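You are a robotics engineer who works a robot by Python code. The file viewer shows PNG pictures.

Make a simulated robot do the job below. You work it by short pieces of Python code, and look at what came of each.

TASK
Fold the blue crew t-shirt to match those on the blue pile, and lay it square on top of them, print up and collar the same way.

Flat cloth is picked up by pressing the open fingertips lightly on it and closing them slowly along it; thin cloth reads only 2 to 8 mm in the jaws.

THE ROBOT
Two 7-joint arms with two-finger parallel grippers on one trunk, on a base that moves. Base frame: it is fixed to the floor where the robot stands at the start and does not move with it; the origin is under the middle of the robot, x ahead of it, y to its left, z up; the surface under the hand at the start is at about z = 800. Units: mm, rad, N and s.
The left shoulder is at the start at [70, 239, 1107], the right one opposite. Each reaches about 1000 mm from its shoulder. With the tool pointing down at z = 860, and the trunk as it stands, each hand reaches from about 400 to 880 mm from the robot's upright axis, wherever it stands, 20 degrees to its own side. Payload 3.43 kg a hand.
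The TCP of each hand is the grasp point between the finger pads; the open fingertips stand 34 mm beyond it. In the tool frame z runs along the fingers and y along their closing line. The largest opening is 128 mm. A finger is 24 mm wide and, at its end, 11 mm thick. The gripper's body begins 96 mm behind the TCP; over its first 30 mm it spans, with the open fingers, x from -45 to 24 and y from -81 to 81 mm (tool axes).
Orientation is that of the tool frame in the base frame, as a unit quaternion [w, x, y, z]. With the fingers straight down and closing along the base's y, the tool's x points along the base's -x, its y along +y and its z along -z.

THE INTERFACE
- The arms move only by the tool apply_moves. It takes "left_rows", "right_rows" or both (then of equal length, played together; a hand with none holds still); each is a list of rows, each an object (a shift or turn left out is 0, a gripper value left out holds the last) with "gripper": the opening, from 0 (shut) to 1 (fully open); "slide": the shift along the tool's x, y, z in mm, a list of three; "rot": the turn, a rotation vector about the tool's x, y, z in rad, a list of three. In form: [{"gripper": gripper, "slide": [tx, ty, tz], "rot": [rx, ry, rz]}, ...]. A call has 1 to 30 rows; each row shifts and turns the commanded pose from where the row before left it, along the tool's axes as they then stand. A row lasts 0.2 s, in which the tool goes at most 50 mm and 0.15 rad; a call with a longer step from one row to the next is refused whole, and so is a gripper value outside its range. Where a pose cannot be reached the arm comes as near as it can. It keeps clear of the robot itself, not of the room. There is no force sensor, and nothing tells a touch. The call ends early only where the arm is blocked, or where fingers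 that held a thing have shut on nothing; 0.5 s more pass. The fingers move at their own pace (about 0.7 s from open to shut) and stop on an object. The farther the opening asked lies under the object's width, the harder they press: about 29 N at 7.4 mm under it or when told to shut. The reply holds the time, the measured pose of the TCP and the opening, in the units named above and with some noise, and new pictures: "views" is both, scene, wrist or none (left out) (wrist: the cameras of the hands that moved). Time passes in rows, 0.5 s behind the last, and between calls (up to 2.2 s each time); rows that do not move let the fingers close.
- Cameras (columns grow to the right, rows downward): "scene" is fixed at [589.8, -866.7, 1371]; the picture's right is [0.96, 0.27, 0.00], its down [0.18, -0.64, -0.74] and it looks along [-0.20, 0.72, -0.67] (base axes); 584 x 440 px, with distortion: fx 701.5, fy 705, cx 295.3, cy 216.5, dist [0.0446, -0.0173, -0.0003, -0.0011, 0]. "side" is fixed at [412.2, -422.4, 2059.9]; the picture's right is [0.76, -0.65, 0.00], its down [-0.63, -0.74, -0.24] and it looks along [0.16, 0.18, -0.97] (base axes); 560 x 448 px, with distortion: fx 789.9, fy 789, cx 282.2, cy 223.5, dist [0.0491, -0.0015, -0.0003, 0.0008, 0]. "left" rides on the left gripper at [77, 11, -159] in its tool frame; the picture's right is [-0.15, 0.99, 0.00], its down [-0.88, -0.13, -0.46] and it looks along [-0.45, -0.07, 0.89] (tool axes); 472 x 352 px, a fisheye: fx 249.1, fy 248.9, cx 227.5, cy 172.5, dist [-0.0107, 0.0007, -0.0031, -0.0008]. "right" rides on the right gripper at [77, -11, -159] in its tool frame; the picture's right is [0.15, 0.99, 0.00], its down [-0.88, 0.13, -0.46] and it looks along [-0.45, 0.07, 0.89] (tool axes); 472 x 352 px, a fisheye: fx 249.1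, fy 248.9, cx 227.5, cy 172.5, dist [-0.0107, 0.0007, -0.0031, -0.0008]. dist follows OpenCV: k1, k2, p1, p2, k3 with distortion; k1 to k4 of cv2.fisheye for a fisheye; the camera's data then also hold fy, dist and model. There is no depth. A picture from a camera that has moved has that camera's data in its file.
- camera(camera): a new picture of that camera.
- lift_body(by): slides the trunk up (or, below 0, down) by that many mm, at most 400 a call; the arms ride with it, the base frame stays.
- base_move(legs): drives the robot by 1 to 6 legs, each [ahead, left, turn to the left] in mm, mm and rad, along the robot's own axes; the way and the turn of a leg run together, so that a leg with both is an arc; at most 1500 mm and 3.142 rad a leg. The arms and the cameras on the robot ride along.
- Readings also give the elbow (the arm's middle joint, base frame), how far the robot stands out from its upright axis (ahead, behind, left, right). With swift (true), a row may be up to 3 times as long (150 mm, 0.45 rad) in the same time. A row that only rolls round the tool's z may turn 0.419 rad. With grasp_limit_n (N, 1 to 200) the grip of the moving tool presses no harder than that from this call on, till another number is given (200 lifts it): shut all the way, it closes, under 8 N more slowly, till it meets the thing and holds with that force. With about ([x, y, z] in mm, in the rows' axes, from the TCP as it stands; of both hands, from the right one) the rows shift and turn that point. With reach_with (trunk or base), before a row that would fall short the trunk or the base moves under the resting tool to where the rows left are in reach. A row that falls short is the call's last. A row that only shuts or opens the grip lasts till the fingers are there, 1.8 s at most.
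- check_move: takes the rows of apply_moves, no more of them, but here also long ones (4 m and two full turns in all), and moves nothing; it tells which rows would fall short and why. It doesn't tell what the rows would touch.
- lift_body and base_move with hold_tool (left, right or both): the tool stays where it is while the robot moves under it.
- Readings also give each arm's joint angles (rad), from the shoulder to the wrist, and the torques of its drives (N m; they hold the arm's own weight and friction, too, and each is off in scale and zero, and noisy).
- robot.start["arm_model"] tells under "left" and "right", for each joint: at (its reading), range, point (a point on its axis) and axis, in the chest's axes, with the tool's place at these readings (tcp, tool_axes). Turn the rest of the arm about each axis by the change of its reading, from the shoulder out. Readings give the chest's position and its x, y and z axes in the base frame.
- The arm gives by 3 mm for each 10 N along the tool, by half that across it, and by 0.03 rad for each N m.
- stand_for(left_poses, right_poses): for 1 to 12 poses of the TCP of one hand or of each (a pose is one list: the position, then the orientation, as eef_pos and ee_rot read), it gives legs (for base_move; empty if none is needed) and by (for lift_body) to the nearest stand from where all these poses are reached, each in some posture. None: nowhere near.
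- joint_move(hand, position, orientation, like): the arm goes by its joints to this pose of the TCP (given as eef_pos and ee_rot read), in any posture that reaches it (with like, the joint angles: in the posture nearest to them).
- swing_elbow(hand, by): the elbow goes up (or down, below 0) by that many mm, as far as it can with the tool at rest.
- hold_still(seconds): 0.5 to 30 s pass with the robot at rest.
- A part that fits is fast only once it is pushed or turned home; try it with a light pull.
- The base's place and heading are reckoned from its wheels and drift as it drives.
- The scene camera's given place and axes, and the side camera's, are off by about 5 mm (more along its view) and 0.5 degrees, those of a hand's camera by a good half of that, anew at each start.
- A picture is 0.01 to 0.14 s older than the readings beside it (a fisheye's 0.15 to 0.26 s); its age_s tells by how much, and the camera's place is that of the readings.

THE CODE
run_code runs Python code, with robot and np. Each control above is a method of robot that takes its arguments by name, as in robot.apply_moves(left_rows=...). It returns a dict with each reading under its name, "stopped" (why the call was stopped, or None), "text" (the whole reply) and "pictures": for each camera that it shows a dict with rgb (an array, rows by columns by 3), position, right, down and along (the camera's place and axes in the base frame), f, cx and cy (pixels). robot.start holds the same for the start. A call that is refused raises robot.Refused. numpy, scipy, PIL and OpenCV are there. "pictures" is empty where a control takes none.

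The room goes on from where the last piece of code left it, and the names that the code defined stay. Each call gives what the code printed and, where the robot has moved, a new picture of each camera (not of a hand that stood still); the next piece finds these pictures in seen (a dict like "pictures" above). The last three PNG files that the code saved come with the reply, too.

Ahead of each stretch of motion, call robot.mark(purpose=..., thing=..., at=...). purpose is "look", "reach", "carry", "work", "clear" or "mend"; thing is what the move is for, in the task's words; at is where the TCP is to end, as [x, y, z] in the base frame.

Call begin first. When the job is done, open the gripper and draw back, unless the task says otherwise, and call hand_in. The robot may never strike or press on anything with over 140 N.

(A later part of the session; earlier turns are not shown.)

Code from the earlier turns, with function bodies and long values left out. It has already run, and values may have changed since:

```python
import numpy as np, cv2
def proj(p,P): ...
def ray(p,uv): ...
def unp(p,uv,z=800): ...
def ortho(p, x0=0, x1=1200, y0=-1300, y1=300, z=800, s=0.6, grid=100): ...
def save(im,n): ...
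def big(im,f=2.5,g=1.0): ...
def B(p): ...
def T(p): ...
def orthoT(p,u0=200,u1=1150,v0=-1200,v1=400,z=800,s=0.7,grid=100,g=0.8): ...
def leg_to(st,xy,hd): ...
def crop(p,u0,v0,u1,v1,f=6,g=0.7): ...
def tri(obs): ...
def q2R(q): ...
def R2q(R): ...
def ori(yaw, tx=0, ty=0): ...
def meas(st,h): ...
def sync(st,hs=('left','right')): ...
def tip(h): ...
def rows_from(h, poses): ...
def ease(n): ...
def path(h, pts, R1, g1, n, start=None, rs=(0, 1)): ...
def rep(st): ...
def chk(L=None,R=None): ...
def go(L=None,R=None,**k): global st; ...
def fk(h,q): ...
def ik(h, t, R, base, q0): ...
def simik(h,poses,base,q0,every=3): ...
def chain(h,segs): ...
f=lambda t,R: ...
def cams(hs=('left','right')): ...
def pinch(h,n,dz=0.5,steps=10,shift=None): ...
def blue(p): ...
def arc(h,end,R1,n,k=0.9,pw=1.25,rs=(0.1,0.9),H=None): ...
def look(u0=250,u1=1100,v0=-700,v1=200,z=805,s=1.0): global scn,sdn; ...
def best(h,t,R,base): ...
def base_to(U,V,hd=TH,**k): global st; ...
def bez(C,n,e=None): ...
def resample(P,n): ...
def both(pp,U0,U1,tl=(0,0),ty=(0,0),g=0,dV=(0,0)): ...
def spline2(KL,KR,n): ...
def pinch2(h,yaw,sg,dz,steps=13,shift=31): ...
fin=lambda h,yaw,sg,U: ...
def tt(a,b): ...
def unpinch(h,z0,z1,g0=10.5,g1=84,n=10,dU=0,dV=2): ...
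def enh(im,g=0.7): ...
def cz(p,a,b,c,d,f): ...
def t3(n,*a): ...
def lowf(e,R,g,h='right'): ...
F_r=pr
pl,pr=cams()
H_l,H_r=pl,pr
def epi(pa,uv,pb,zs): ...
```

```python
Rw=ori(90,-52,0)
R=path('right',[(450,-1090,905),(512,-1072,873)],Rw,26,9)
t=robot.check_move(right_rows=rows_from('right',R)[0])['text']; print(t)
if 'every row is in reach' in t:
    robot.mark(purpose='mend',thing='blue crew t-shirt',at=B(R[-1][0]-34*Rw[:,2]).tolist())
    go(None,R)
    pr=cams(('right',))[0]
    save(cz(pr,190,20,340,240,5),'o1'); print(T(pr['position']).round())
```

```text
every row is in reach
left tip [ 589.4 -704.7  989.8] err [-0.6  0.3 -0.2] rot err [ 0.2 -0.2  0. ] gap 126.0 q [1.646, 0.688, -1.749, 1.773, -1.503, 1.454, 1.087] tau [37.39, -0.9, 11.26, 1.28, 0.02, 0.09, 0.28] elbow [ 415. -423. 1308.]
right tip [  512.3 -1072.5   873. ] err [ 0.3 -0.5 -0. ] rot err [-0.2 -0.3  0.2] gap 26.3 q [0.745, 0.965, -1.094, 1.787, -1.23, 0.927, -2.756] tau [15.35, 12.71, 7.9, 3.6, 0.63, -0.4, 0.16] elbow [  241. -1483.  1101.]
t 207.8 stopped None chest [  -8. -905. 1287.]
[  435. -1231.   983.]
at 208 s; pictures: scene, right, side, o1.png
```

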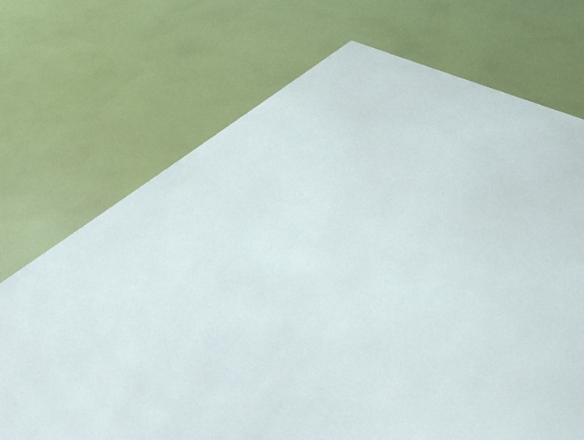

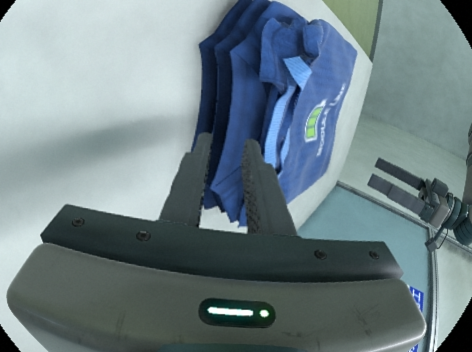

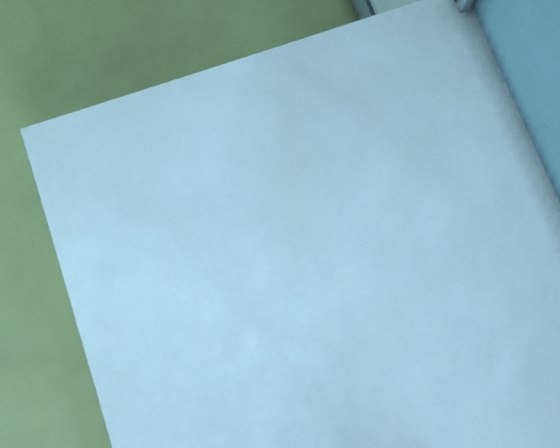

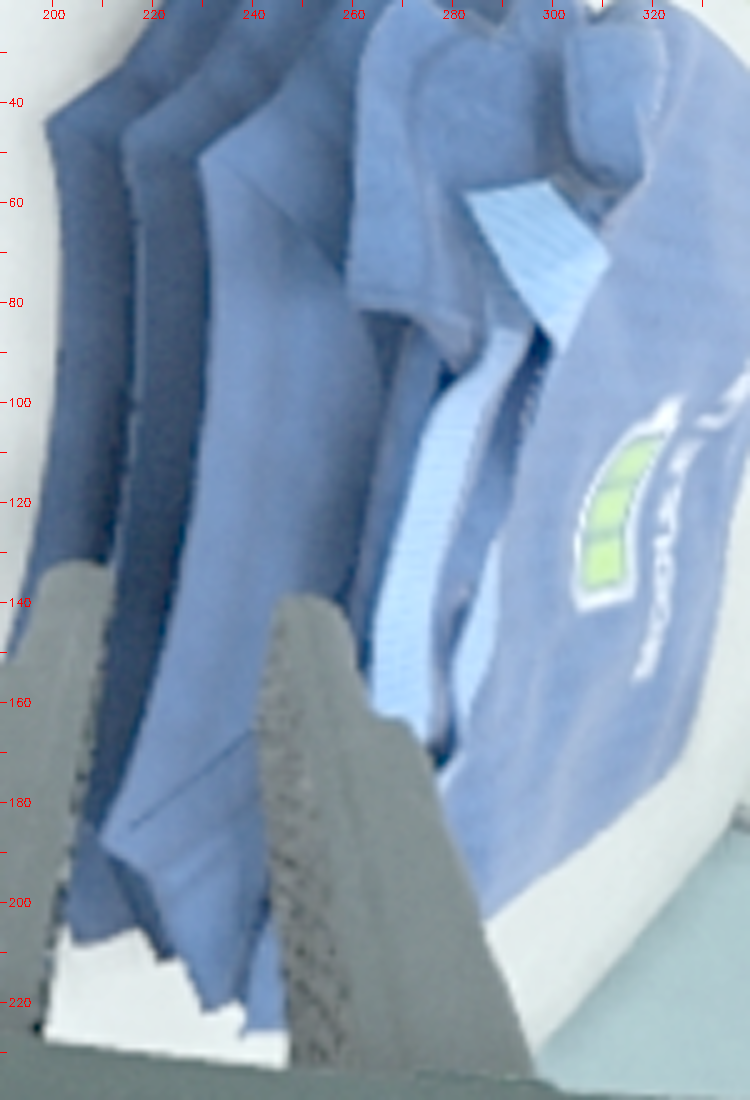

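```python
I_r=pr
def virt(p,target,up=(0,0,1),f=1500,W=1400,H=700,g=0.7):
    c=T(p['position']); d=np.array(target,float)-c; d/=np.linalg.norm(d)
    r=np.cross(d,up); r/=np.linalg.norm(r); dn=np.cross(d,r)
    jj,ii=np.meshgrid(np.arange(W)-W/2,np.arange(H)-H/2)
    P=c+(d+jj[...,None]/f*r+ii[...,None]/f*dn)*300
    uv=proj(p,B(P)).astype(np.float32)
    im=cv2.remap(p['rgb'],uv[...,0],uv[...,1],cv2.INTER_CUBIC)
    return enh(im,g)
save(virt(pr,(470,-1000,870),f=1500,W=1500,H=800,g=0.85),'o1')
t3('collar tip',(pr,(283,58)),(H_r,(243,151)))
t3('junction',(pr,(299,56)),(H_r,(256,150)))
t3('crest',(pr,(311,72)),(H_l,(416,193)))
t3('flap tip',(pr,(259.5,80)),(H_r,(222.5,166)))
t3('shoulder a',(pr,(303,27)),(H_r,(259,126)))
t3('shoulder b',(pr,(305,50)),(H_r,(261,146)))
t3('flap notch',(pr,(281,93)),(H_r,(245,175)))
for uv in ((270,85),(265,105),(261,125),(259,140)):
    print(uv,[T(unp(pr,uv,z))[0].round() for z in (855,860,865)])
for uv in ((277,100),(269,120),(264,145)):
    print('collar',uv,[T(unp(pr,uv,z))[0].round() for z in (865,870,875)])
```

```text
collar tip [  428. -1012.   876.] [0.4 0.2]
junction [  423. -1004.   889.] [0.1 0.1]
crest [  434. -1008.   906.] [1.3 0.8]
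flap tip [  453. -1025.   862.] [1.  0.8]
shoulder a [  395. -1008.   890.] [0.9 0.7]
shoulder b [  416. -1003.   894.] [0.5 0.5]
flap notch [ 463. -999.  875.] [1.  0.9]
(270, 85) [array([ 460., -987.,  855.]), array([ 459., -996.,  860.]), array([  458., -1006.,   865.])]
(265, 105) [array([ 483., -989.,  855.]), array([ 481., -999.,  860.]), array([  479., -1008.,   865.])]
(261, 125) [array([ 506., -989.,  855.]), array([ 504., -998.,  860.]), array([  501., -1008.,   865.])]
(259, 140) [array([ 525., -986.,  855.]), array([ 522., -996.,  860.]), array([  518., -1005.,   865.])]
collar (277, 100) [array([ 475., -983.,  865.]), array([ 473., -993.,  870.]), array([  471., -1004.,   875.])]
collar (269, 120) [array([ 497., -992.,  865.]), array([  494., -1002.,   870.]), array([  492., -1012.,   875.])]
collar (264, 145) [array([ 527., -991.,  865.]), array([  523., -1001.,   870.]), array([  519., -1011.,   875.])]
at 208 s; pictures: o1.png
```

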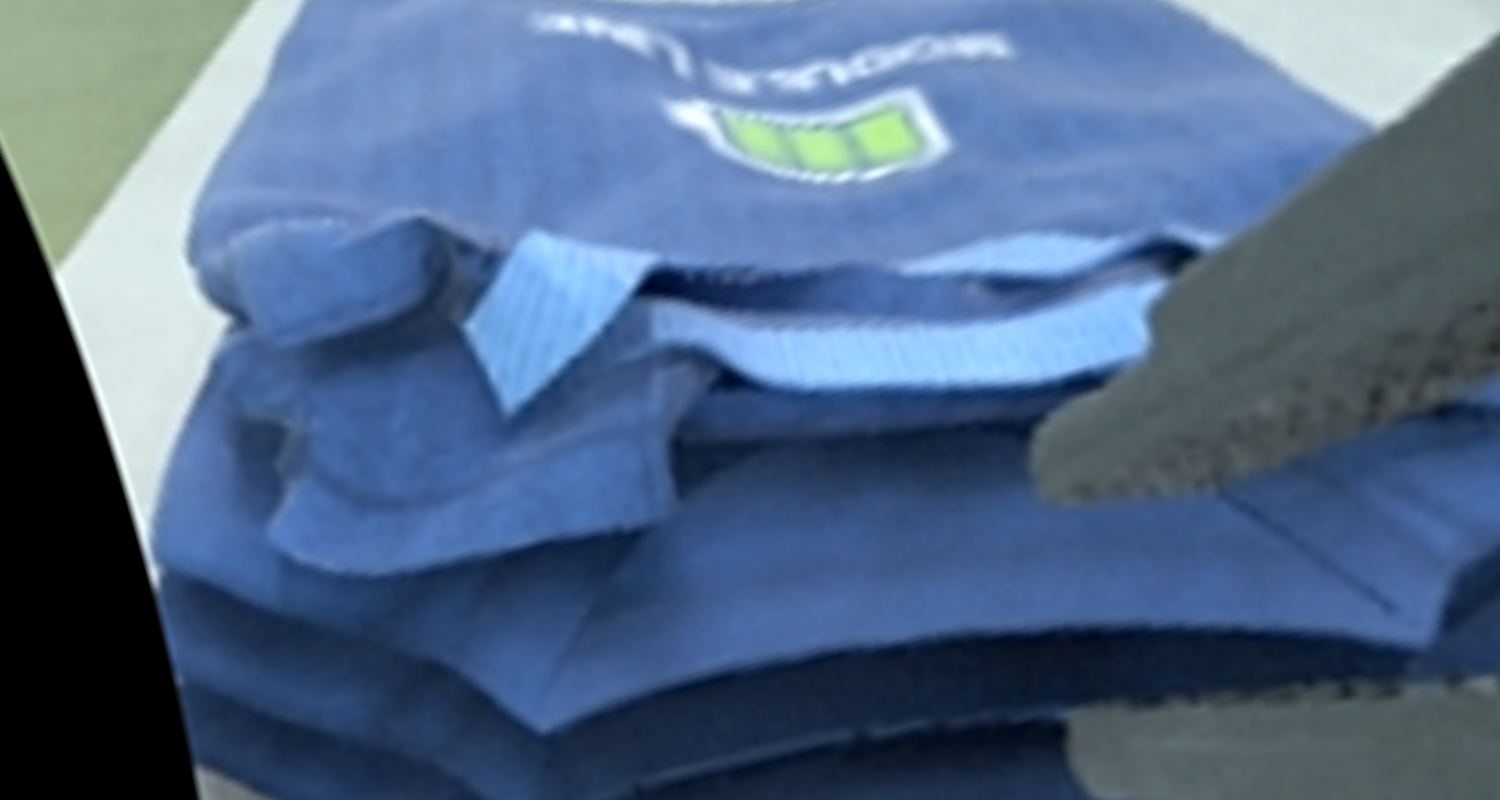

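```python
def avg(h,n=8):
    ps=[robot.camera(camera=h)['pictures'][h] for _ in range(n)]
    q=dict(ps[-1]); q['rgb']=np.mean([p['rgb'].astype(float) for p in ps],0).round().astype(np.uint8); return q
I_r=avg('right')
def st2(im):
    g=cv2.cvtColor(im,cv2.COLOR_RGB2GRAY).astype(float); lo,hi=np.percentile(g,[1,90]); return np.repeat((np.clip((g-lo)/(hi-lo),0,1)*255).astype(np.uint8)[...,None],3,2)
a=virt(I_r,(485,-1000,865),f=2600,W=1400,H=420,g=0.85)
b=virt(F_r,(470,-1003,867),f=2200,W=1400,H=420,g=0.85)
c=virt(H_r,(490,-1003,867),f=2800,W=1400,H=420,g=0.85)
save(np.vstack([st2(a),st2(b),st2(c)]),'o1')
```

```text
at 208 s; pictures: o1.png
```

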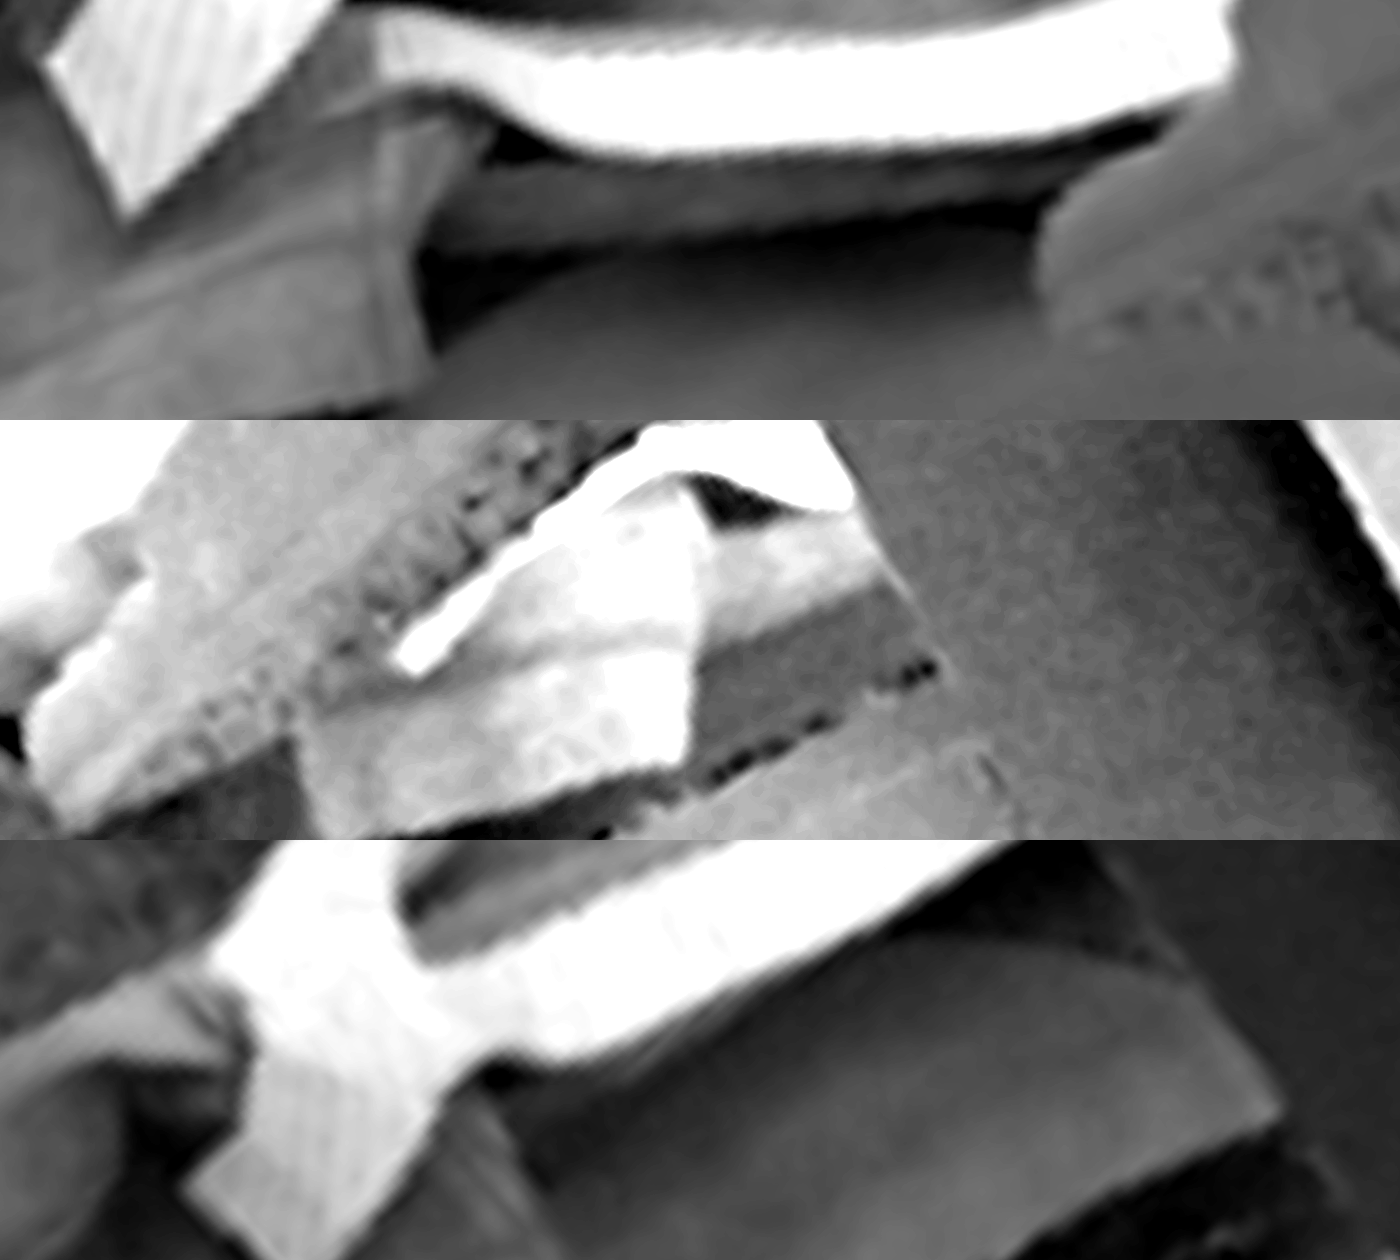

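```python
Rw=ori(90,-40,0); g=80
p1=lowf((428,-1011,915),Rw,g)
R=path('right',[(490,-1060,925),p1[0]+np.array([0,-22,20]),p1[0]],Rw,g,9)[:-1]
R+=[lowf(e,Rw,g) for e in ((428,-1009,913),(428,-1002,905),(428,-995,897),(428,-989,889),(428,-984,882),(428,-980,876),(428,-978,872))]
for q in R: print(q[0].round(),round(q[2]),'low',(q[0]-(q[2]/2+11)*q[1][:,1]).round(),'up',(q[0]+(q[2]/2)*q[1][:,1]).round())
t=robot.check_move(right_rows=rows_from('right',R)[0])['text']; print(t)
if 'every row is in reach' in t:
    robot.mark(purpose='mend',thing='blue crew t-shirt',at=B(R[-1][0]-34*Rw[:,2]).tolist())
    go(None,R)
    pl,pr=cams()
    save(cz(pr,120,60,320,245,5),'o1')
    save(cz(pl,340,45,472,260,5),'o2')
```

```text
[  508. -1069.   882.] 30 low [  508. -1086.   862.] up [  508. -1060.   894.]
[  499. -1063.   897.] 37 low [  499. -1082.   874.] up [  499. -1051.   911.]
[  486. -1051.   914.] 46 low [  486. -1073.   888.] up [  486. -1036.   931.]
[  470. -1035.   930.] 56 low [  470. -1061.   902.] up [  470. -1016.   951.]
[  454. -1017.   943.] 66 low [  454. -1048.   912.] up [ 454. -993.  967.]
[ 441. -999.  951.] 76 low [  441. -1035.   917.] up [ 441. -972.  977.]
[ 432. -985.  953.] 80 low [  432. -1023.   919.] up [ 432. -956.  980.]
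[ 429. -976.  951.] 80 low [  429. -1015.   917.] up [ 429. -946.  977.]
[ 428. -970.  946.] 80 low [  428. -1009.   913.] up [ 428. -939.  971.]
[ 428. -963.  938.] 80 low [  428. -1002.   905.] up [ 428. -932.  963.]
[ 428. -956.  930.] 80 low [ 428. -995.  897.] up [ 428. -925.  955.]
[ 428. -950.  922.] 80 low [ 428. -989.  889.] up [ 428. -919.  947.]
[ 428. -945.  915.] 80 low [ 428. -984.  882.] up [ 428. -914.  940.]
[ 428. -941.  909.] 80 low [ 428. -980.  876.] up [ 428. -910.  934.]
[ 428. -939.  905.] 80 low [ 428. -978.  872.] up [ 428. -908.  930.]
every row is in reach
left tip [ 589.2 -704.3  990. ] err [-0.8  0.7  0. ] rot err [ 0.1 -0.3  0. ] gap 126.0 q [1.655, 0.689, -1.745, 1.775, -1.494, 1.463, 1.087] tau [35.7, -2.7, 10.97, 0.21, -0.04, 0.01, 0.2] elbow [ 415. -423. 1305.]
right tip [ 428.3 -939.3  905.7] err [ 0.3 -0.4  1. ] rot err [-0.  -0.  -0.1] gap 80.1 q [0.908, 0.787, -1.265, 2.218, -1.859, 1.016, -1.871] tau [15.29, 5.97, 6.4, 2.88, 0.14, -0.63, 0.16] elbow [  311. -1431.  1089.]
t 211.1 stopped None chest [  -8. -905. 1281.]
at 211 s; pictures: scene, right, side, o1.png, o2.png
```

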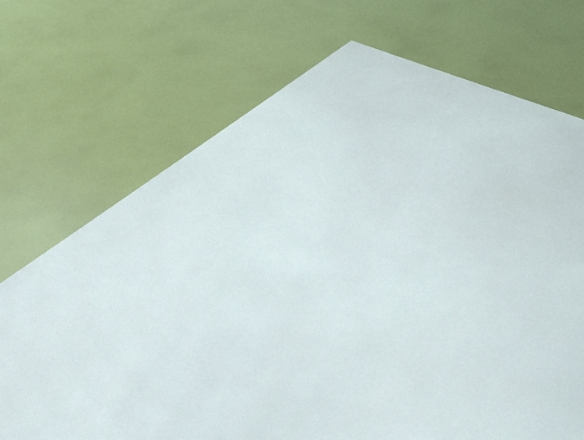

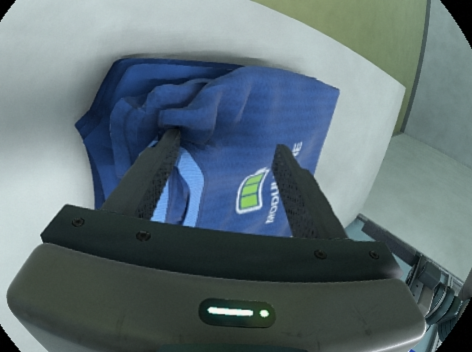

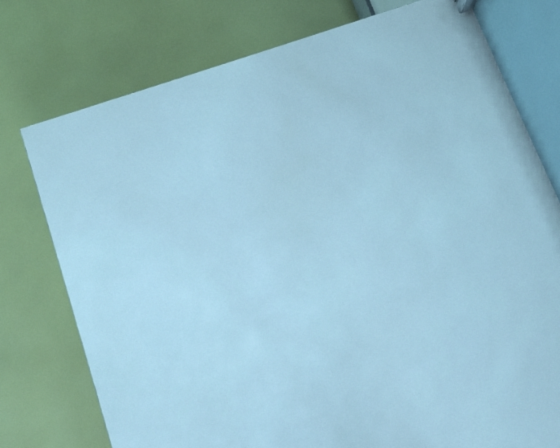

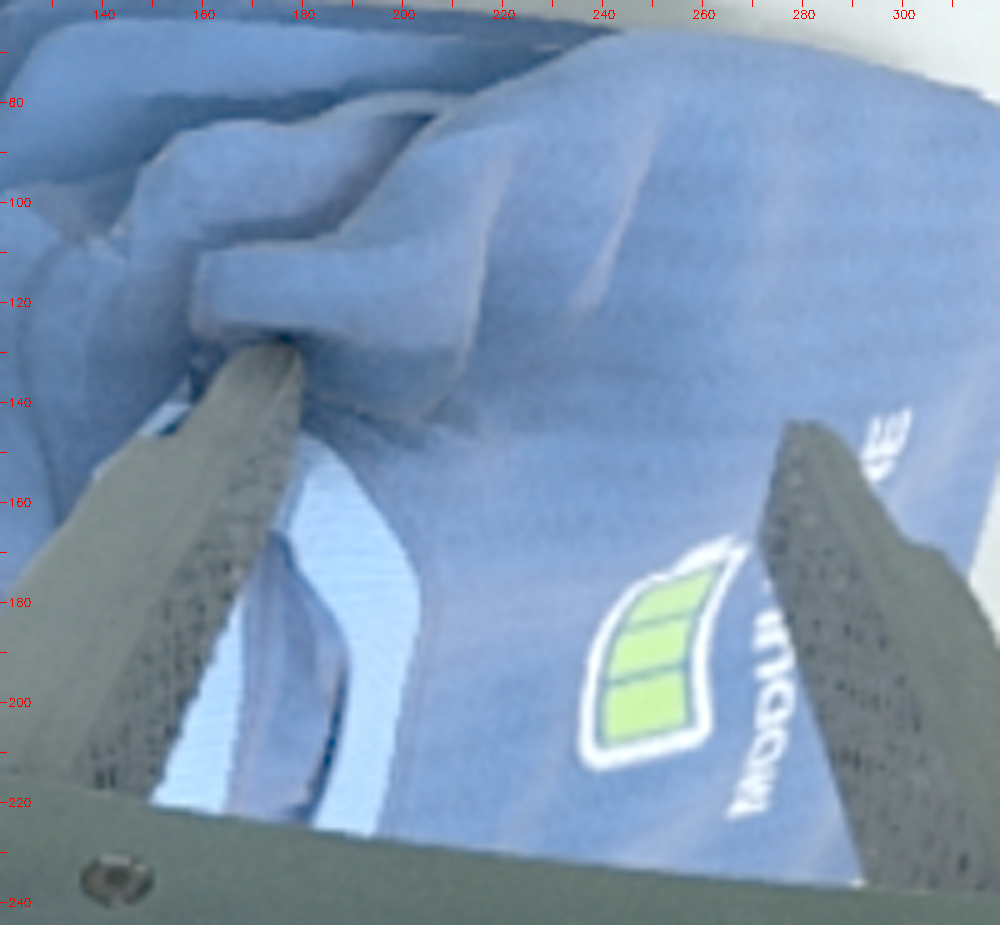

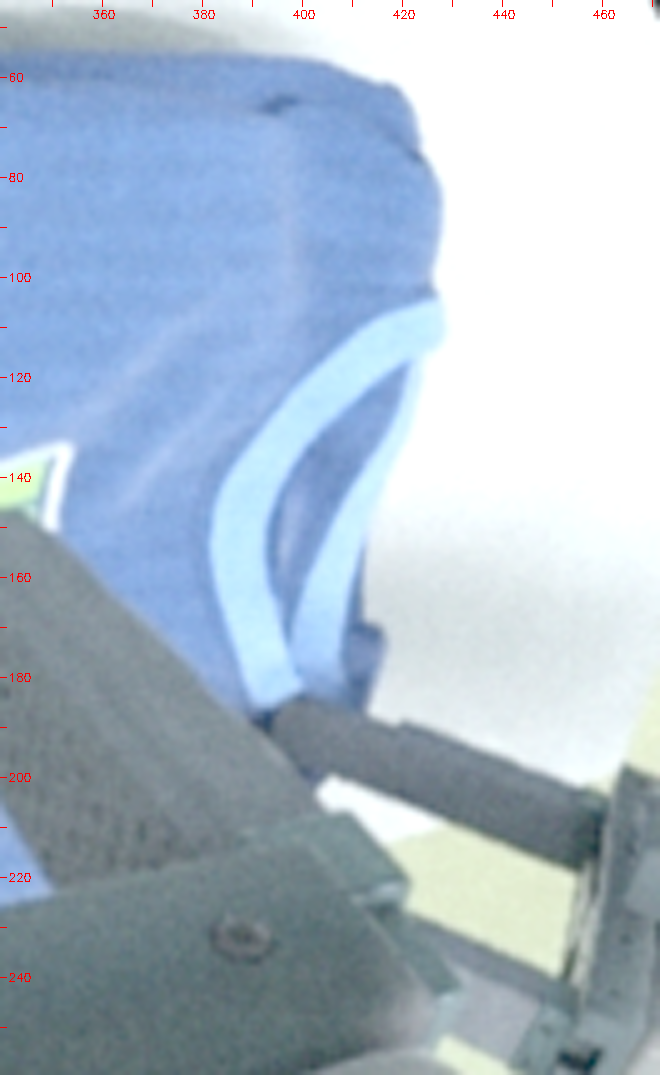

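```python
R=[lowf((428-8*f,-978-52*f,np.interp(f,[0,0.15,0.6,1],[872,869,866,863.5])),Rw,g) for f in ease(10)]
R2=ori(90,-24,0)
R+=path('right',[R[-1][0]+np.array([0,-4,25]),(415,-985,945)],R2,100,6,start=R[-1])
robot.mark(purpose='mend',thing='blue crew t-shirt',at=B(R[-1][0]-34*R2[:,2]).tolist())
go(None,R)
pl,pr=cams()
save(cz(pr,130,50,330,245,5),'o1')
save(np.hstack([orthoT(p,u0=300,u1=700,v0=-1100,v1=-600,z=875,s=1.5,grid=50) for p in (pl,pr)]),'o2')
```

```text
left tip [ 589.4 -704.   989.7] err [-0.6  1.  -0.3] rot err [ 0.1 -0.2  0. ] gap 126.0 q [1.655, 0.689, -1.745, 1.775, -1.494, 1.463, 1.087] tau [37.14, -0.75, 10.87, 1.45, 0.29, -0.04, 0.28] elbow [ 415. -423. 1305.]
right tip [ 416.5 -984.3  944.6] err [ 1.5  0.7 -0.4] rot err [-0.1  0.  -0.3] gap 98.8 q [1.094, 0.759, -1.279, 2.33, -1.822, 1.351, -1.66] tau [17.48, 4.79, 6.73, 1.82, 0.19, -0.42, 0.16] elbow [  349. -1421.  1137.]
t 214.9 stopped None chest [  -8. -904. 1281.]
at 215 s; pictures: scene, right, side, o1.png, o2.png
```

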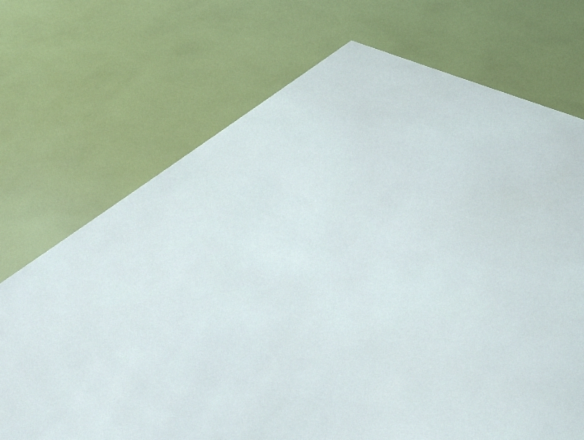

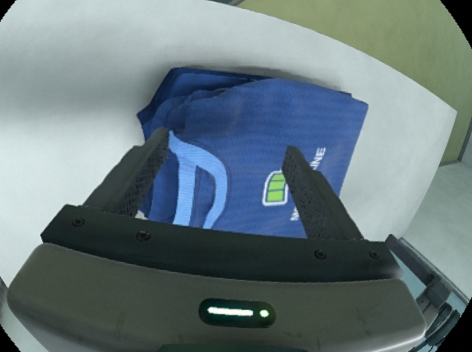

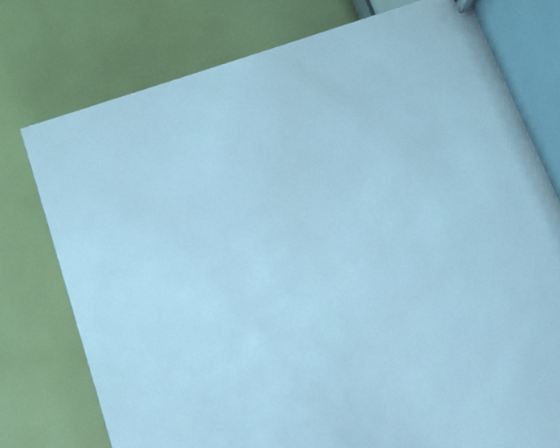

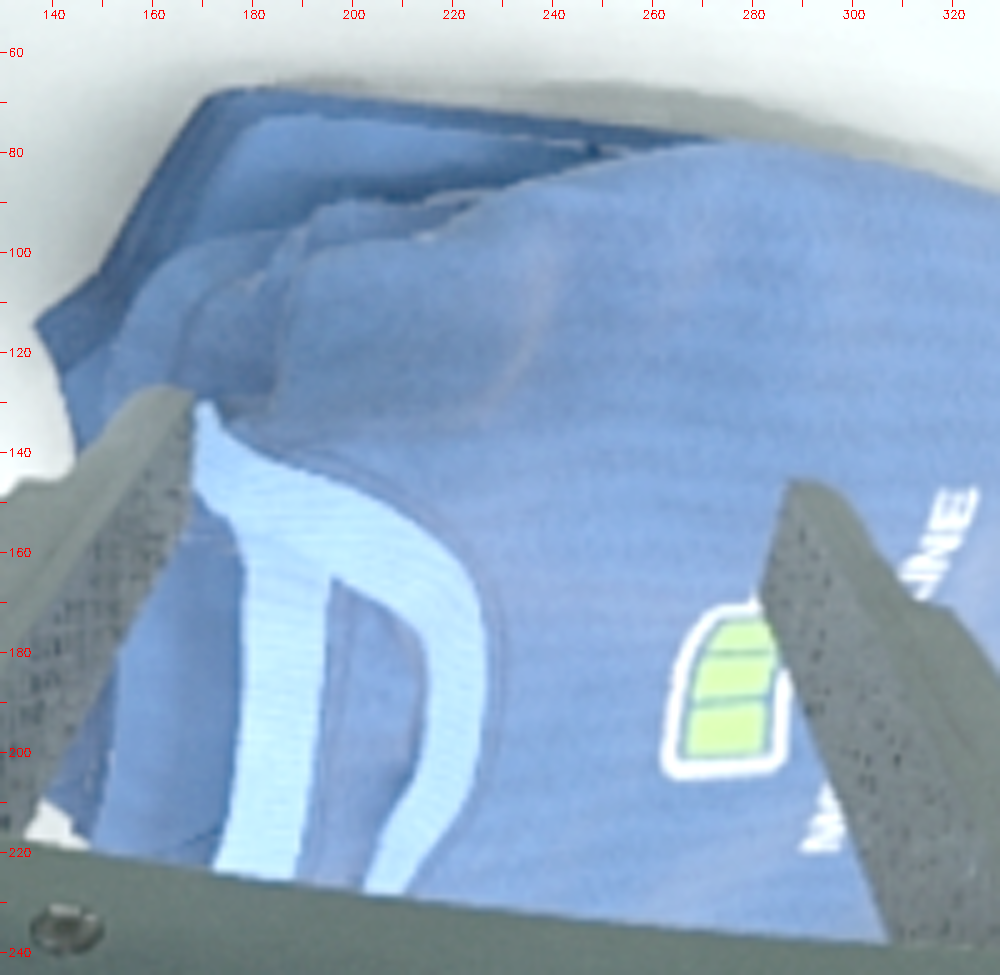

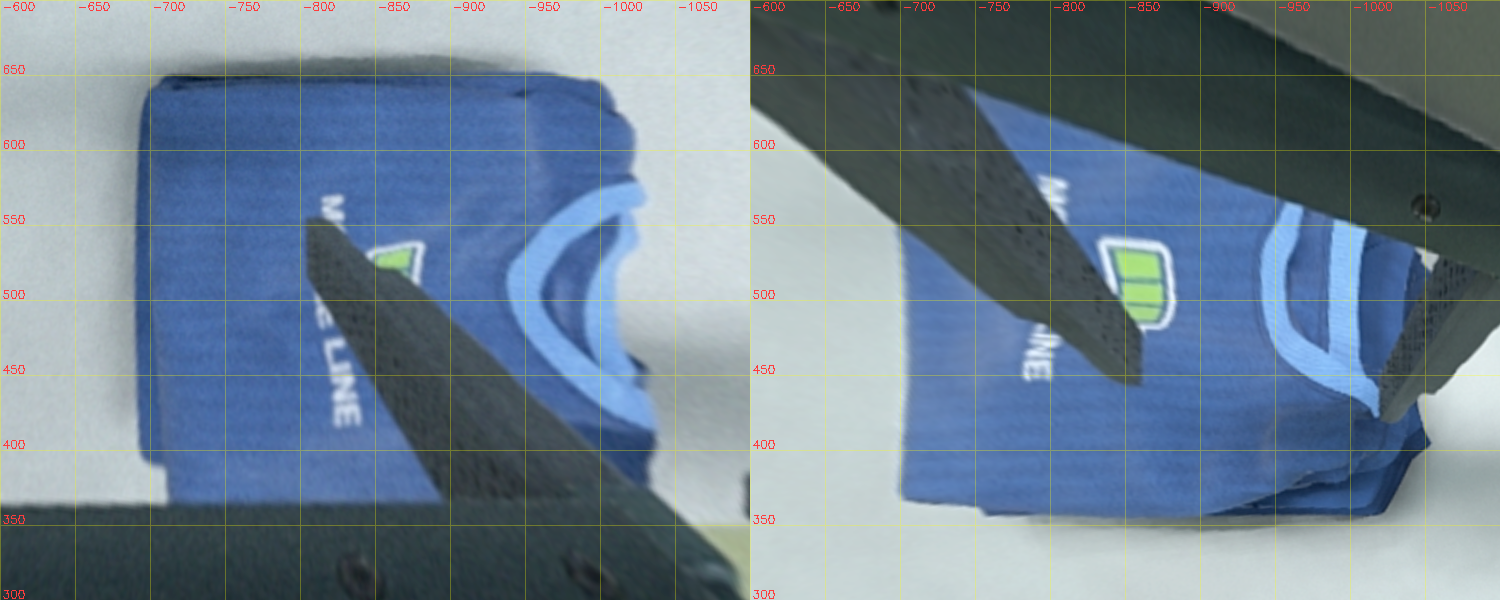

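```python
J_l,J_r=avg('left'),avg('right')
save(np.hstack([cz(J_l,290,100,440,225,6),cz(J_r,160,110,335,235,6)]),'o1')
```

```text
at 215 s; pictures: o1.png
```

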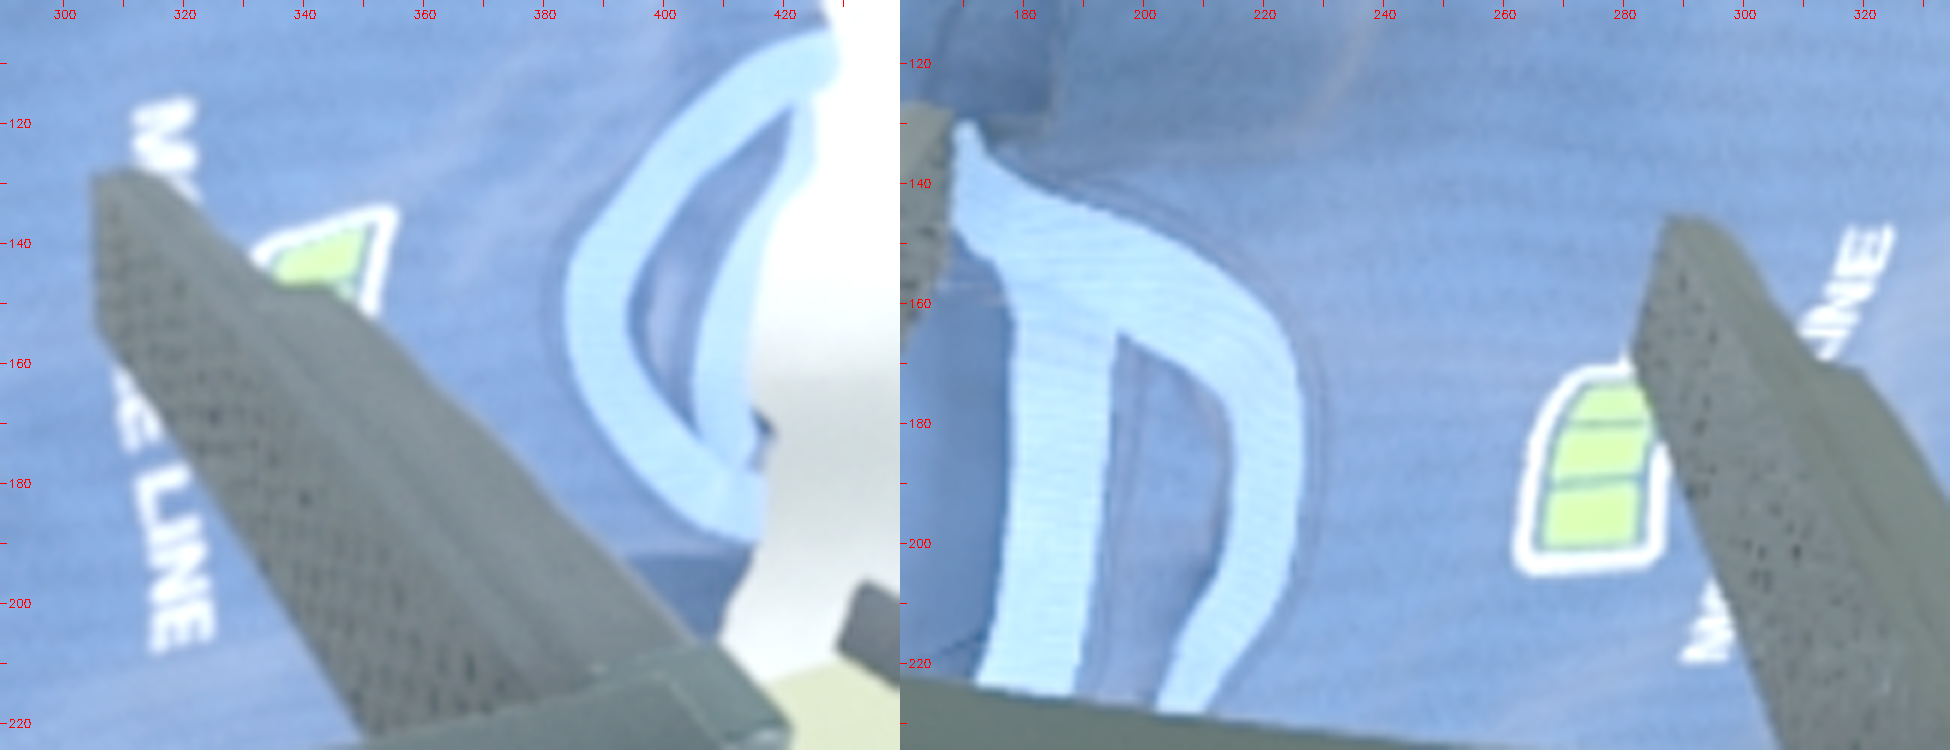

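```python
t3('M',(J_l,(317,116.5)),(J_r,(294,219.5)))
t3('E',(J_l,(320,207.5)),(J_r,(320.5,147.5)))
t3('batt',(J_l,(355,134.5)),(J_r,(262.5,204.5)))
t3('inner near corner',(J_l,(405.5,172.5)),(J_r,(195.5,164.5)))
t3('junction',(J_l,(415,190)),(J_r,(174,135)))
t3('near fold corner',(J_r,(368,104)),(H_r,(373,110)))
for z in (865,875,885,895): print(z,T(unp(J_r,(368,104),z))[0].round(),T(unp(J_l,(249,240),z))[0].round())
```

```text
M [ 572. -816.  887.] [2.3 1.9]
E [ 436. -822.  900.] [0.3 0.4]
batt [ 537. -880.  876.] [1.3 1.4]
inner near corner [ 462. -989.  882.] [0.8 1.2]
junction [  424. -1018.   889.] [1.2 2.2]
near fold corner [ 366. -720.  887.] [0.4 0.3]
865 [ 368. -686.  865.] [ 355. -709.  865.]
875 [ 367. -702.  875.] [ 365. -709.  875.]
885 [ 366. -717.  885.] [ 375. -710.  885.]
895 [ 365. -732.  895.] [ 385. -710.  895.]
at 215 s; pictures: none, as the robot has not moved
```

```python
Rl,Rr=ori(270,0,0),ori(90,0,0)
L=path('left',[(600,-755,960),(602,-762,905)],Rl,100,10)[:-1]
R=path('right',[(413,-860,965),(412,-775,950),(412,-773,912)],Rr,100,10)[:-1]
for zl,zr in zip((902,892,882,874,869,866,866),(908,896,885,876,871,868,868)):
    L.append((np.array([602,-762,zl]),Rl,100)); R.append((np.array([412,-773,zr]),Rr,100))
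print([ (q[0].round().tolist(), round((q[0]-(q[2]/2+11)*q[1][:,1])[2])) for q in R])
t=robot.check_move(left_rows=rows_from('left',L)[0],right_rows=rows_from('right',R)[0])['text']; print(t)
chk(L,R)
```

```text
[([415.0, -965.0, 948.0], 924), ([414.0, -936.0, 951.0], 930), ([414.0, -901.0, 954.0], 935), ([413.0, -865.0, 953.0], 938), ([413.0, -833.0, 950.0], 938), ([412.0, -807.0, 944.0], 935), ([412.0, -789.0, 936.0], 929), ([412.0, -778.0, 926.0], 923), ([412.0, -774.0, 918.0], 917), ([412, -773, 908], 908), ([412, -773, 896], 896), ([412, -773, 885], 885), ([412, -773, 876], 876), ([412, -773, 871], 871), ([412, -773, 868], 868), ([412, -773, 868], 868)]
every row is in reach
left_rows max step 13.6 0.007
right_rows max step 37.3 0.055
every row is in reach
at 215 s; pictures: scene, side
```

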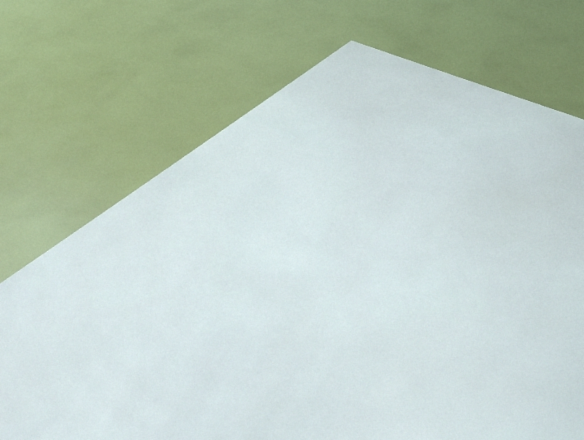

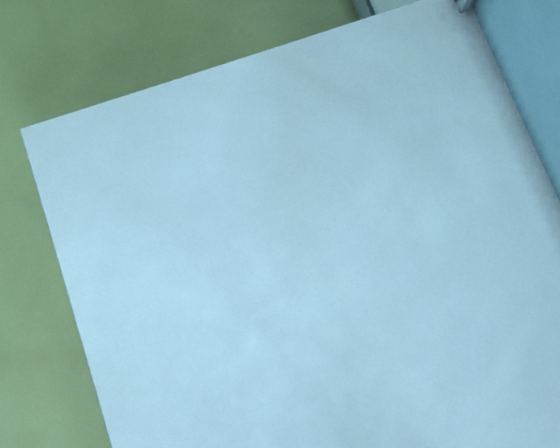

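```python
robot.mark(purpose='work',thing='blue crew t-shirt',at=B([412,-773,902]).tolist())
go(L,R)
pl,pr=cams()
save(np.vstack([cz(pl,90,50,400,250,3),cz(pr,60,50,370,250,3)]),'o1')
save(np.hstack([orthoT(p,u0=300,u1=700,v0=-1100,v1=-600,z=870,s=1.5,grid=50) for p in (pl,pr)]),'o2')
```

```text
left tip [ 601.6 -761.4  870.3] err [-0.4  0.6  4.3] rot err [-0.3 -0.1  0. ] gap 100.8 q [1.48, 0.548, -1.815, 1.682, -1.686, 1.286, 1.176] tau [29.7, 1.32, 6.13, -0.26, -0.38, 0.3, 0.17] elbow [ 443. -476. 1239.]
right tip [ 413.2 -771.7  870.1] err [1.2 1.3 2.1] rot err [-0.2 -0.2 -0.2] gap 98.6 q [1.204, -0.026, -1.585, 1.791, -1.932, 1.649, -1.347] tau [18.43, -2.0, 6.15, 1.28, 0.02, -0.05, 0.11] elbow [  453. -1107.  1128.]
t 218.2 stopped None chest [  -9. -904. 1281.]
at 218 s; pictures: scene, right, left, side, o1.png, o2.png
```

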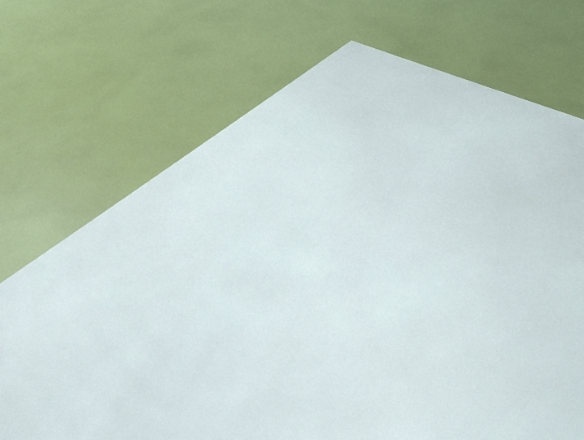

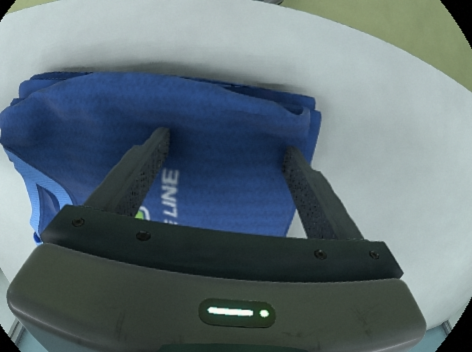

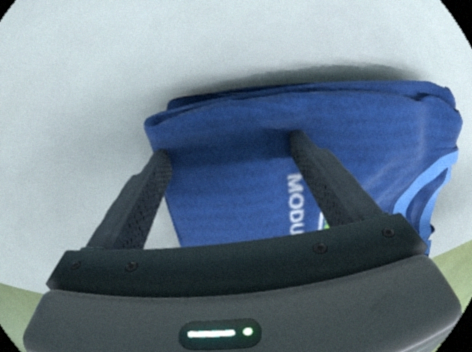

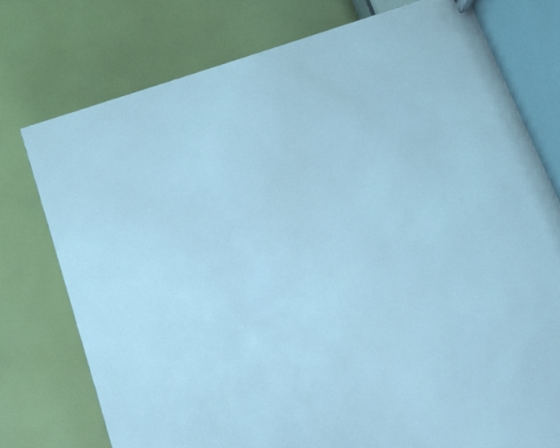

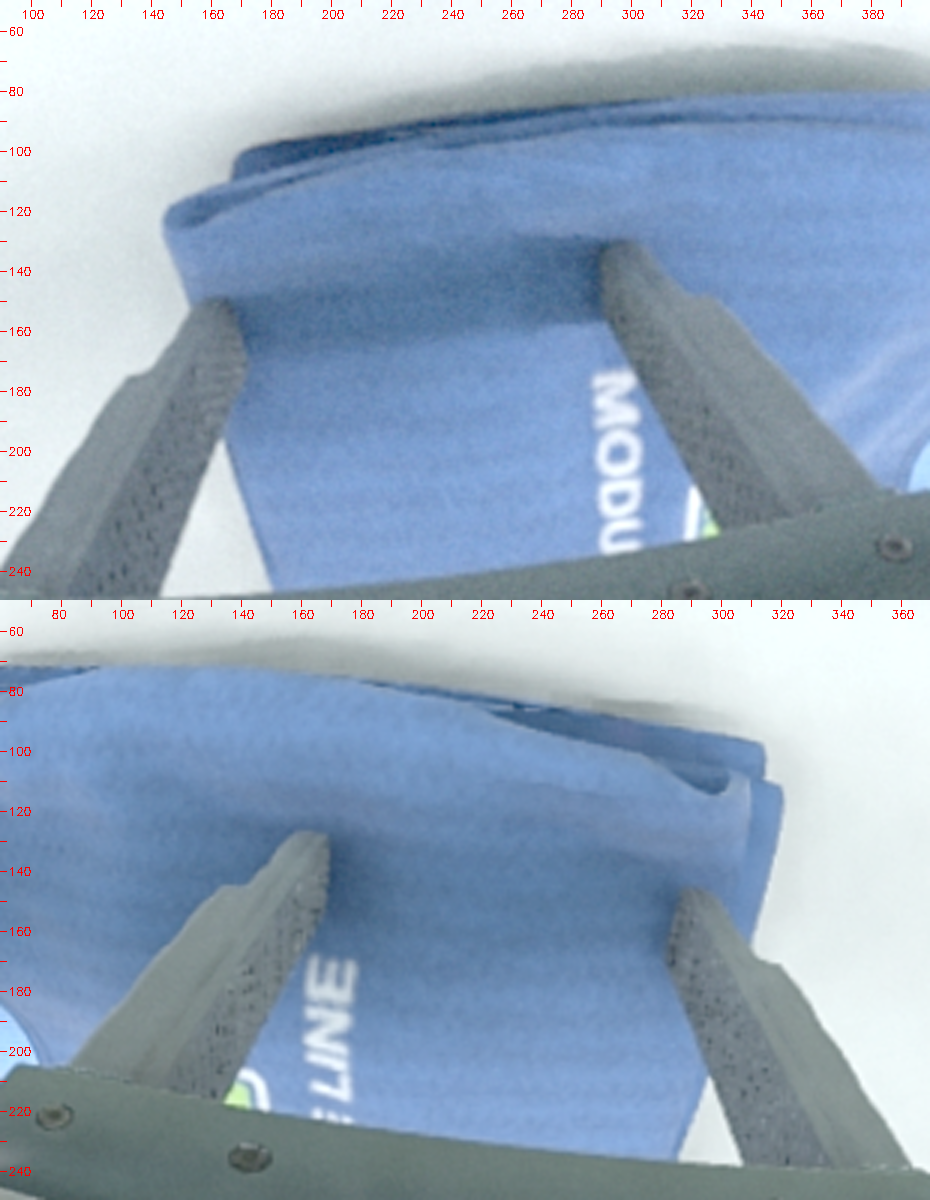

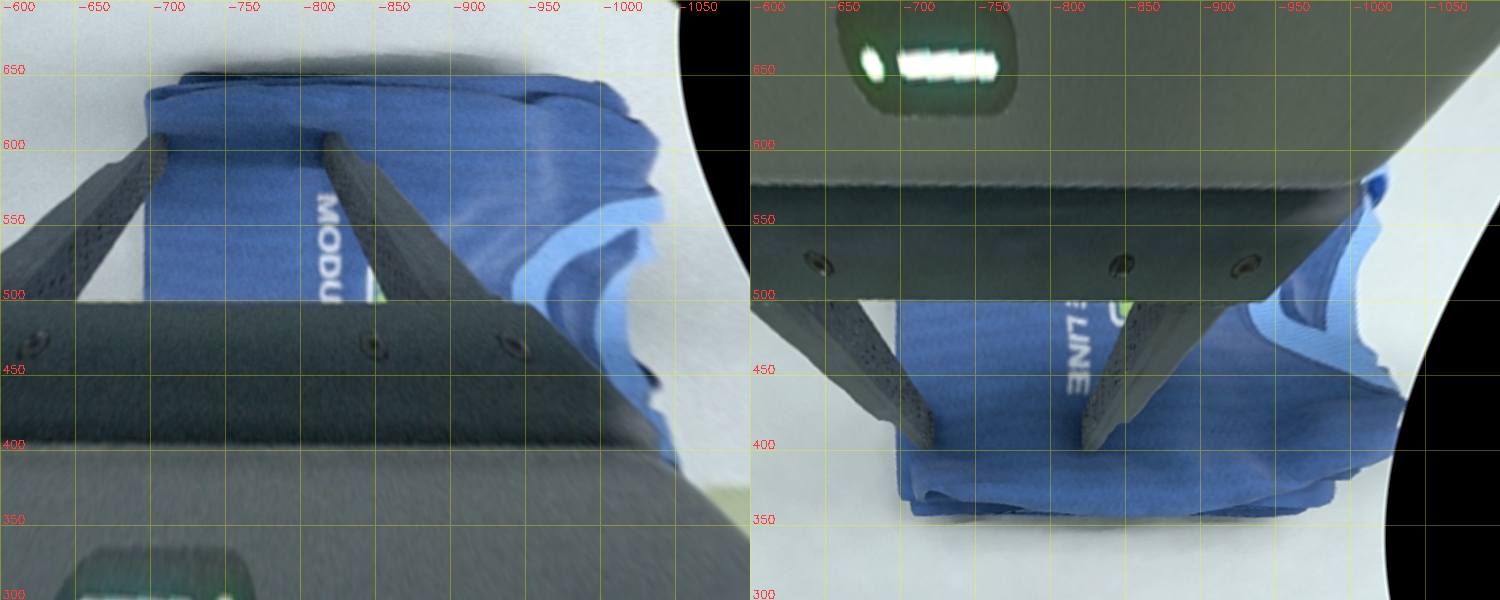

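```python
L=path('left',[(602,-762,945),(602,-860,950),(600,-930,940)],Rl,100,9)
R=path('right',[(412,-773,945),(412,-865,950),(412,-930,940)],Rr,100,9)
t=robot.check_move(left_rows=rows_from('left',L)[0],right_rows=rows_from('right',R)[0])['text']; print(t)
if 'every row is in reach' in t:
    robot.mark(purpose='work',thing='blue crew t-shirt',at=B([412,-930,974]).tolist())
    go(L,R)
    K_l,K_r=pl,pr=avg('left',4),avg('right',4)
    save(np.vstack([cz(pl,30,50,370,250,4),cz(pr,90,50,430,250,4)]),'o1')
    save(np.hstack([orthoT(p,u0=300,u1=700,v0=-1100,v1=-600,z=878,s=1.5,grid=50) for p in (pl,pr)]),'o2')
```

```text
every row is in reach
left tip [ 600.3 -929.4  939.7] err [ 0.3  0.6 -0.3] rot err [0.3 0.1 0. ] gap 100.8 q [1.55, 0.209, -1.73, 1.531, -1.588, 1.41, 1.339] tau [40.57, -0.86, 10.76, 1.0, -0.09, -0.09, 0.28] elbow [ 487. -614. 1268.]
right tip [ 412.8 -930.6  939.8] err [ 0.8 -0.6 -0.2] rot err [ 0.   0.  -0.2] gap 98.8 q [1.34, 0.34, -1.534, 2.178, -1.777, 1.663, -1.33] tau [20.56, 0.84, 7.31, 0.67, 0.14, 0.05, 0.03] elbow [  456. -1264.  1188.]
t 220.6 stopped None chest [  -7. -905. 1282.]
at 221 s; pictures: scene, right, left, side, o1.png, o2.png
```

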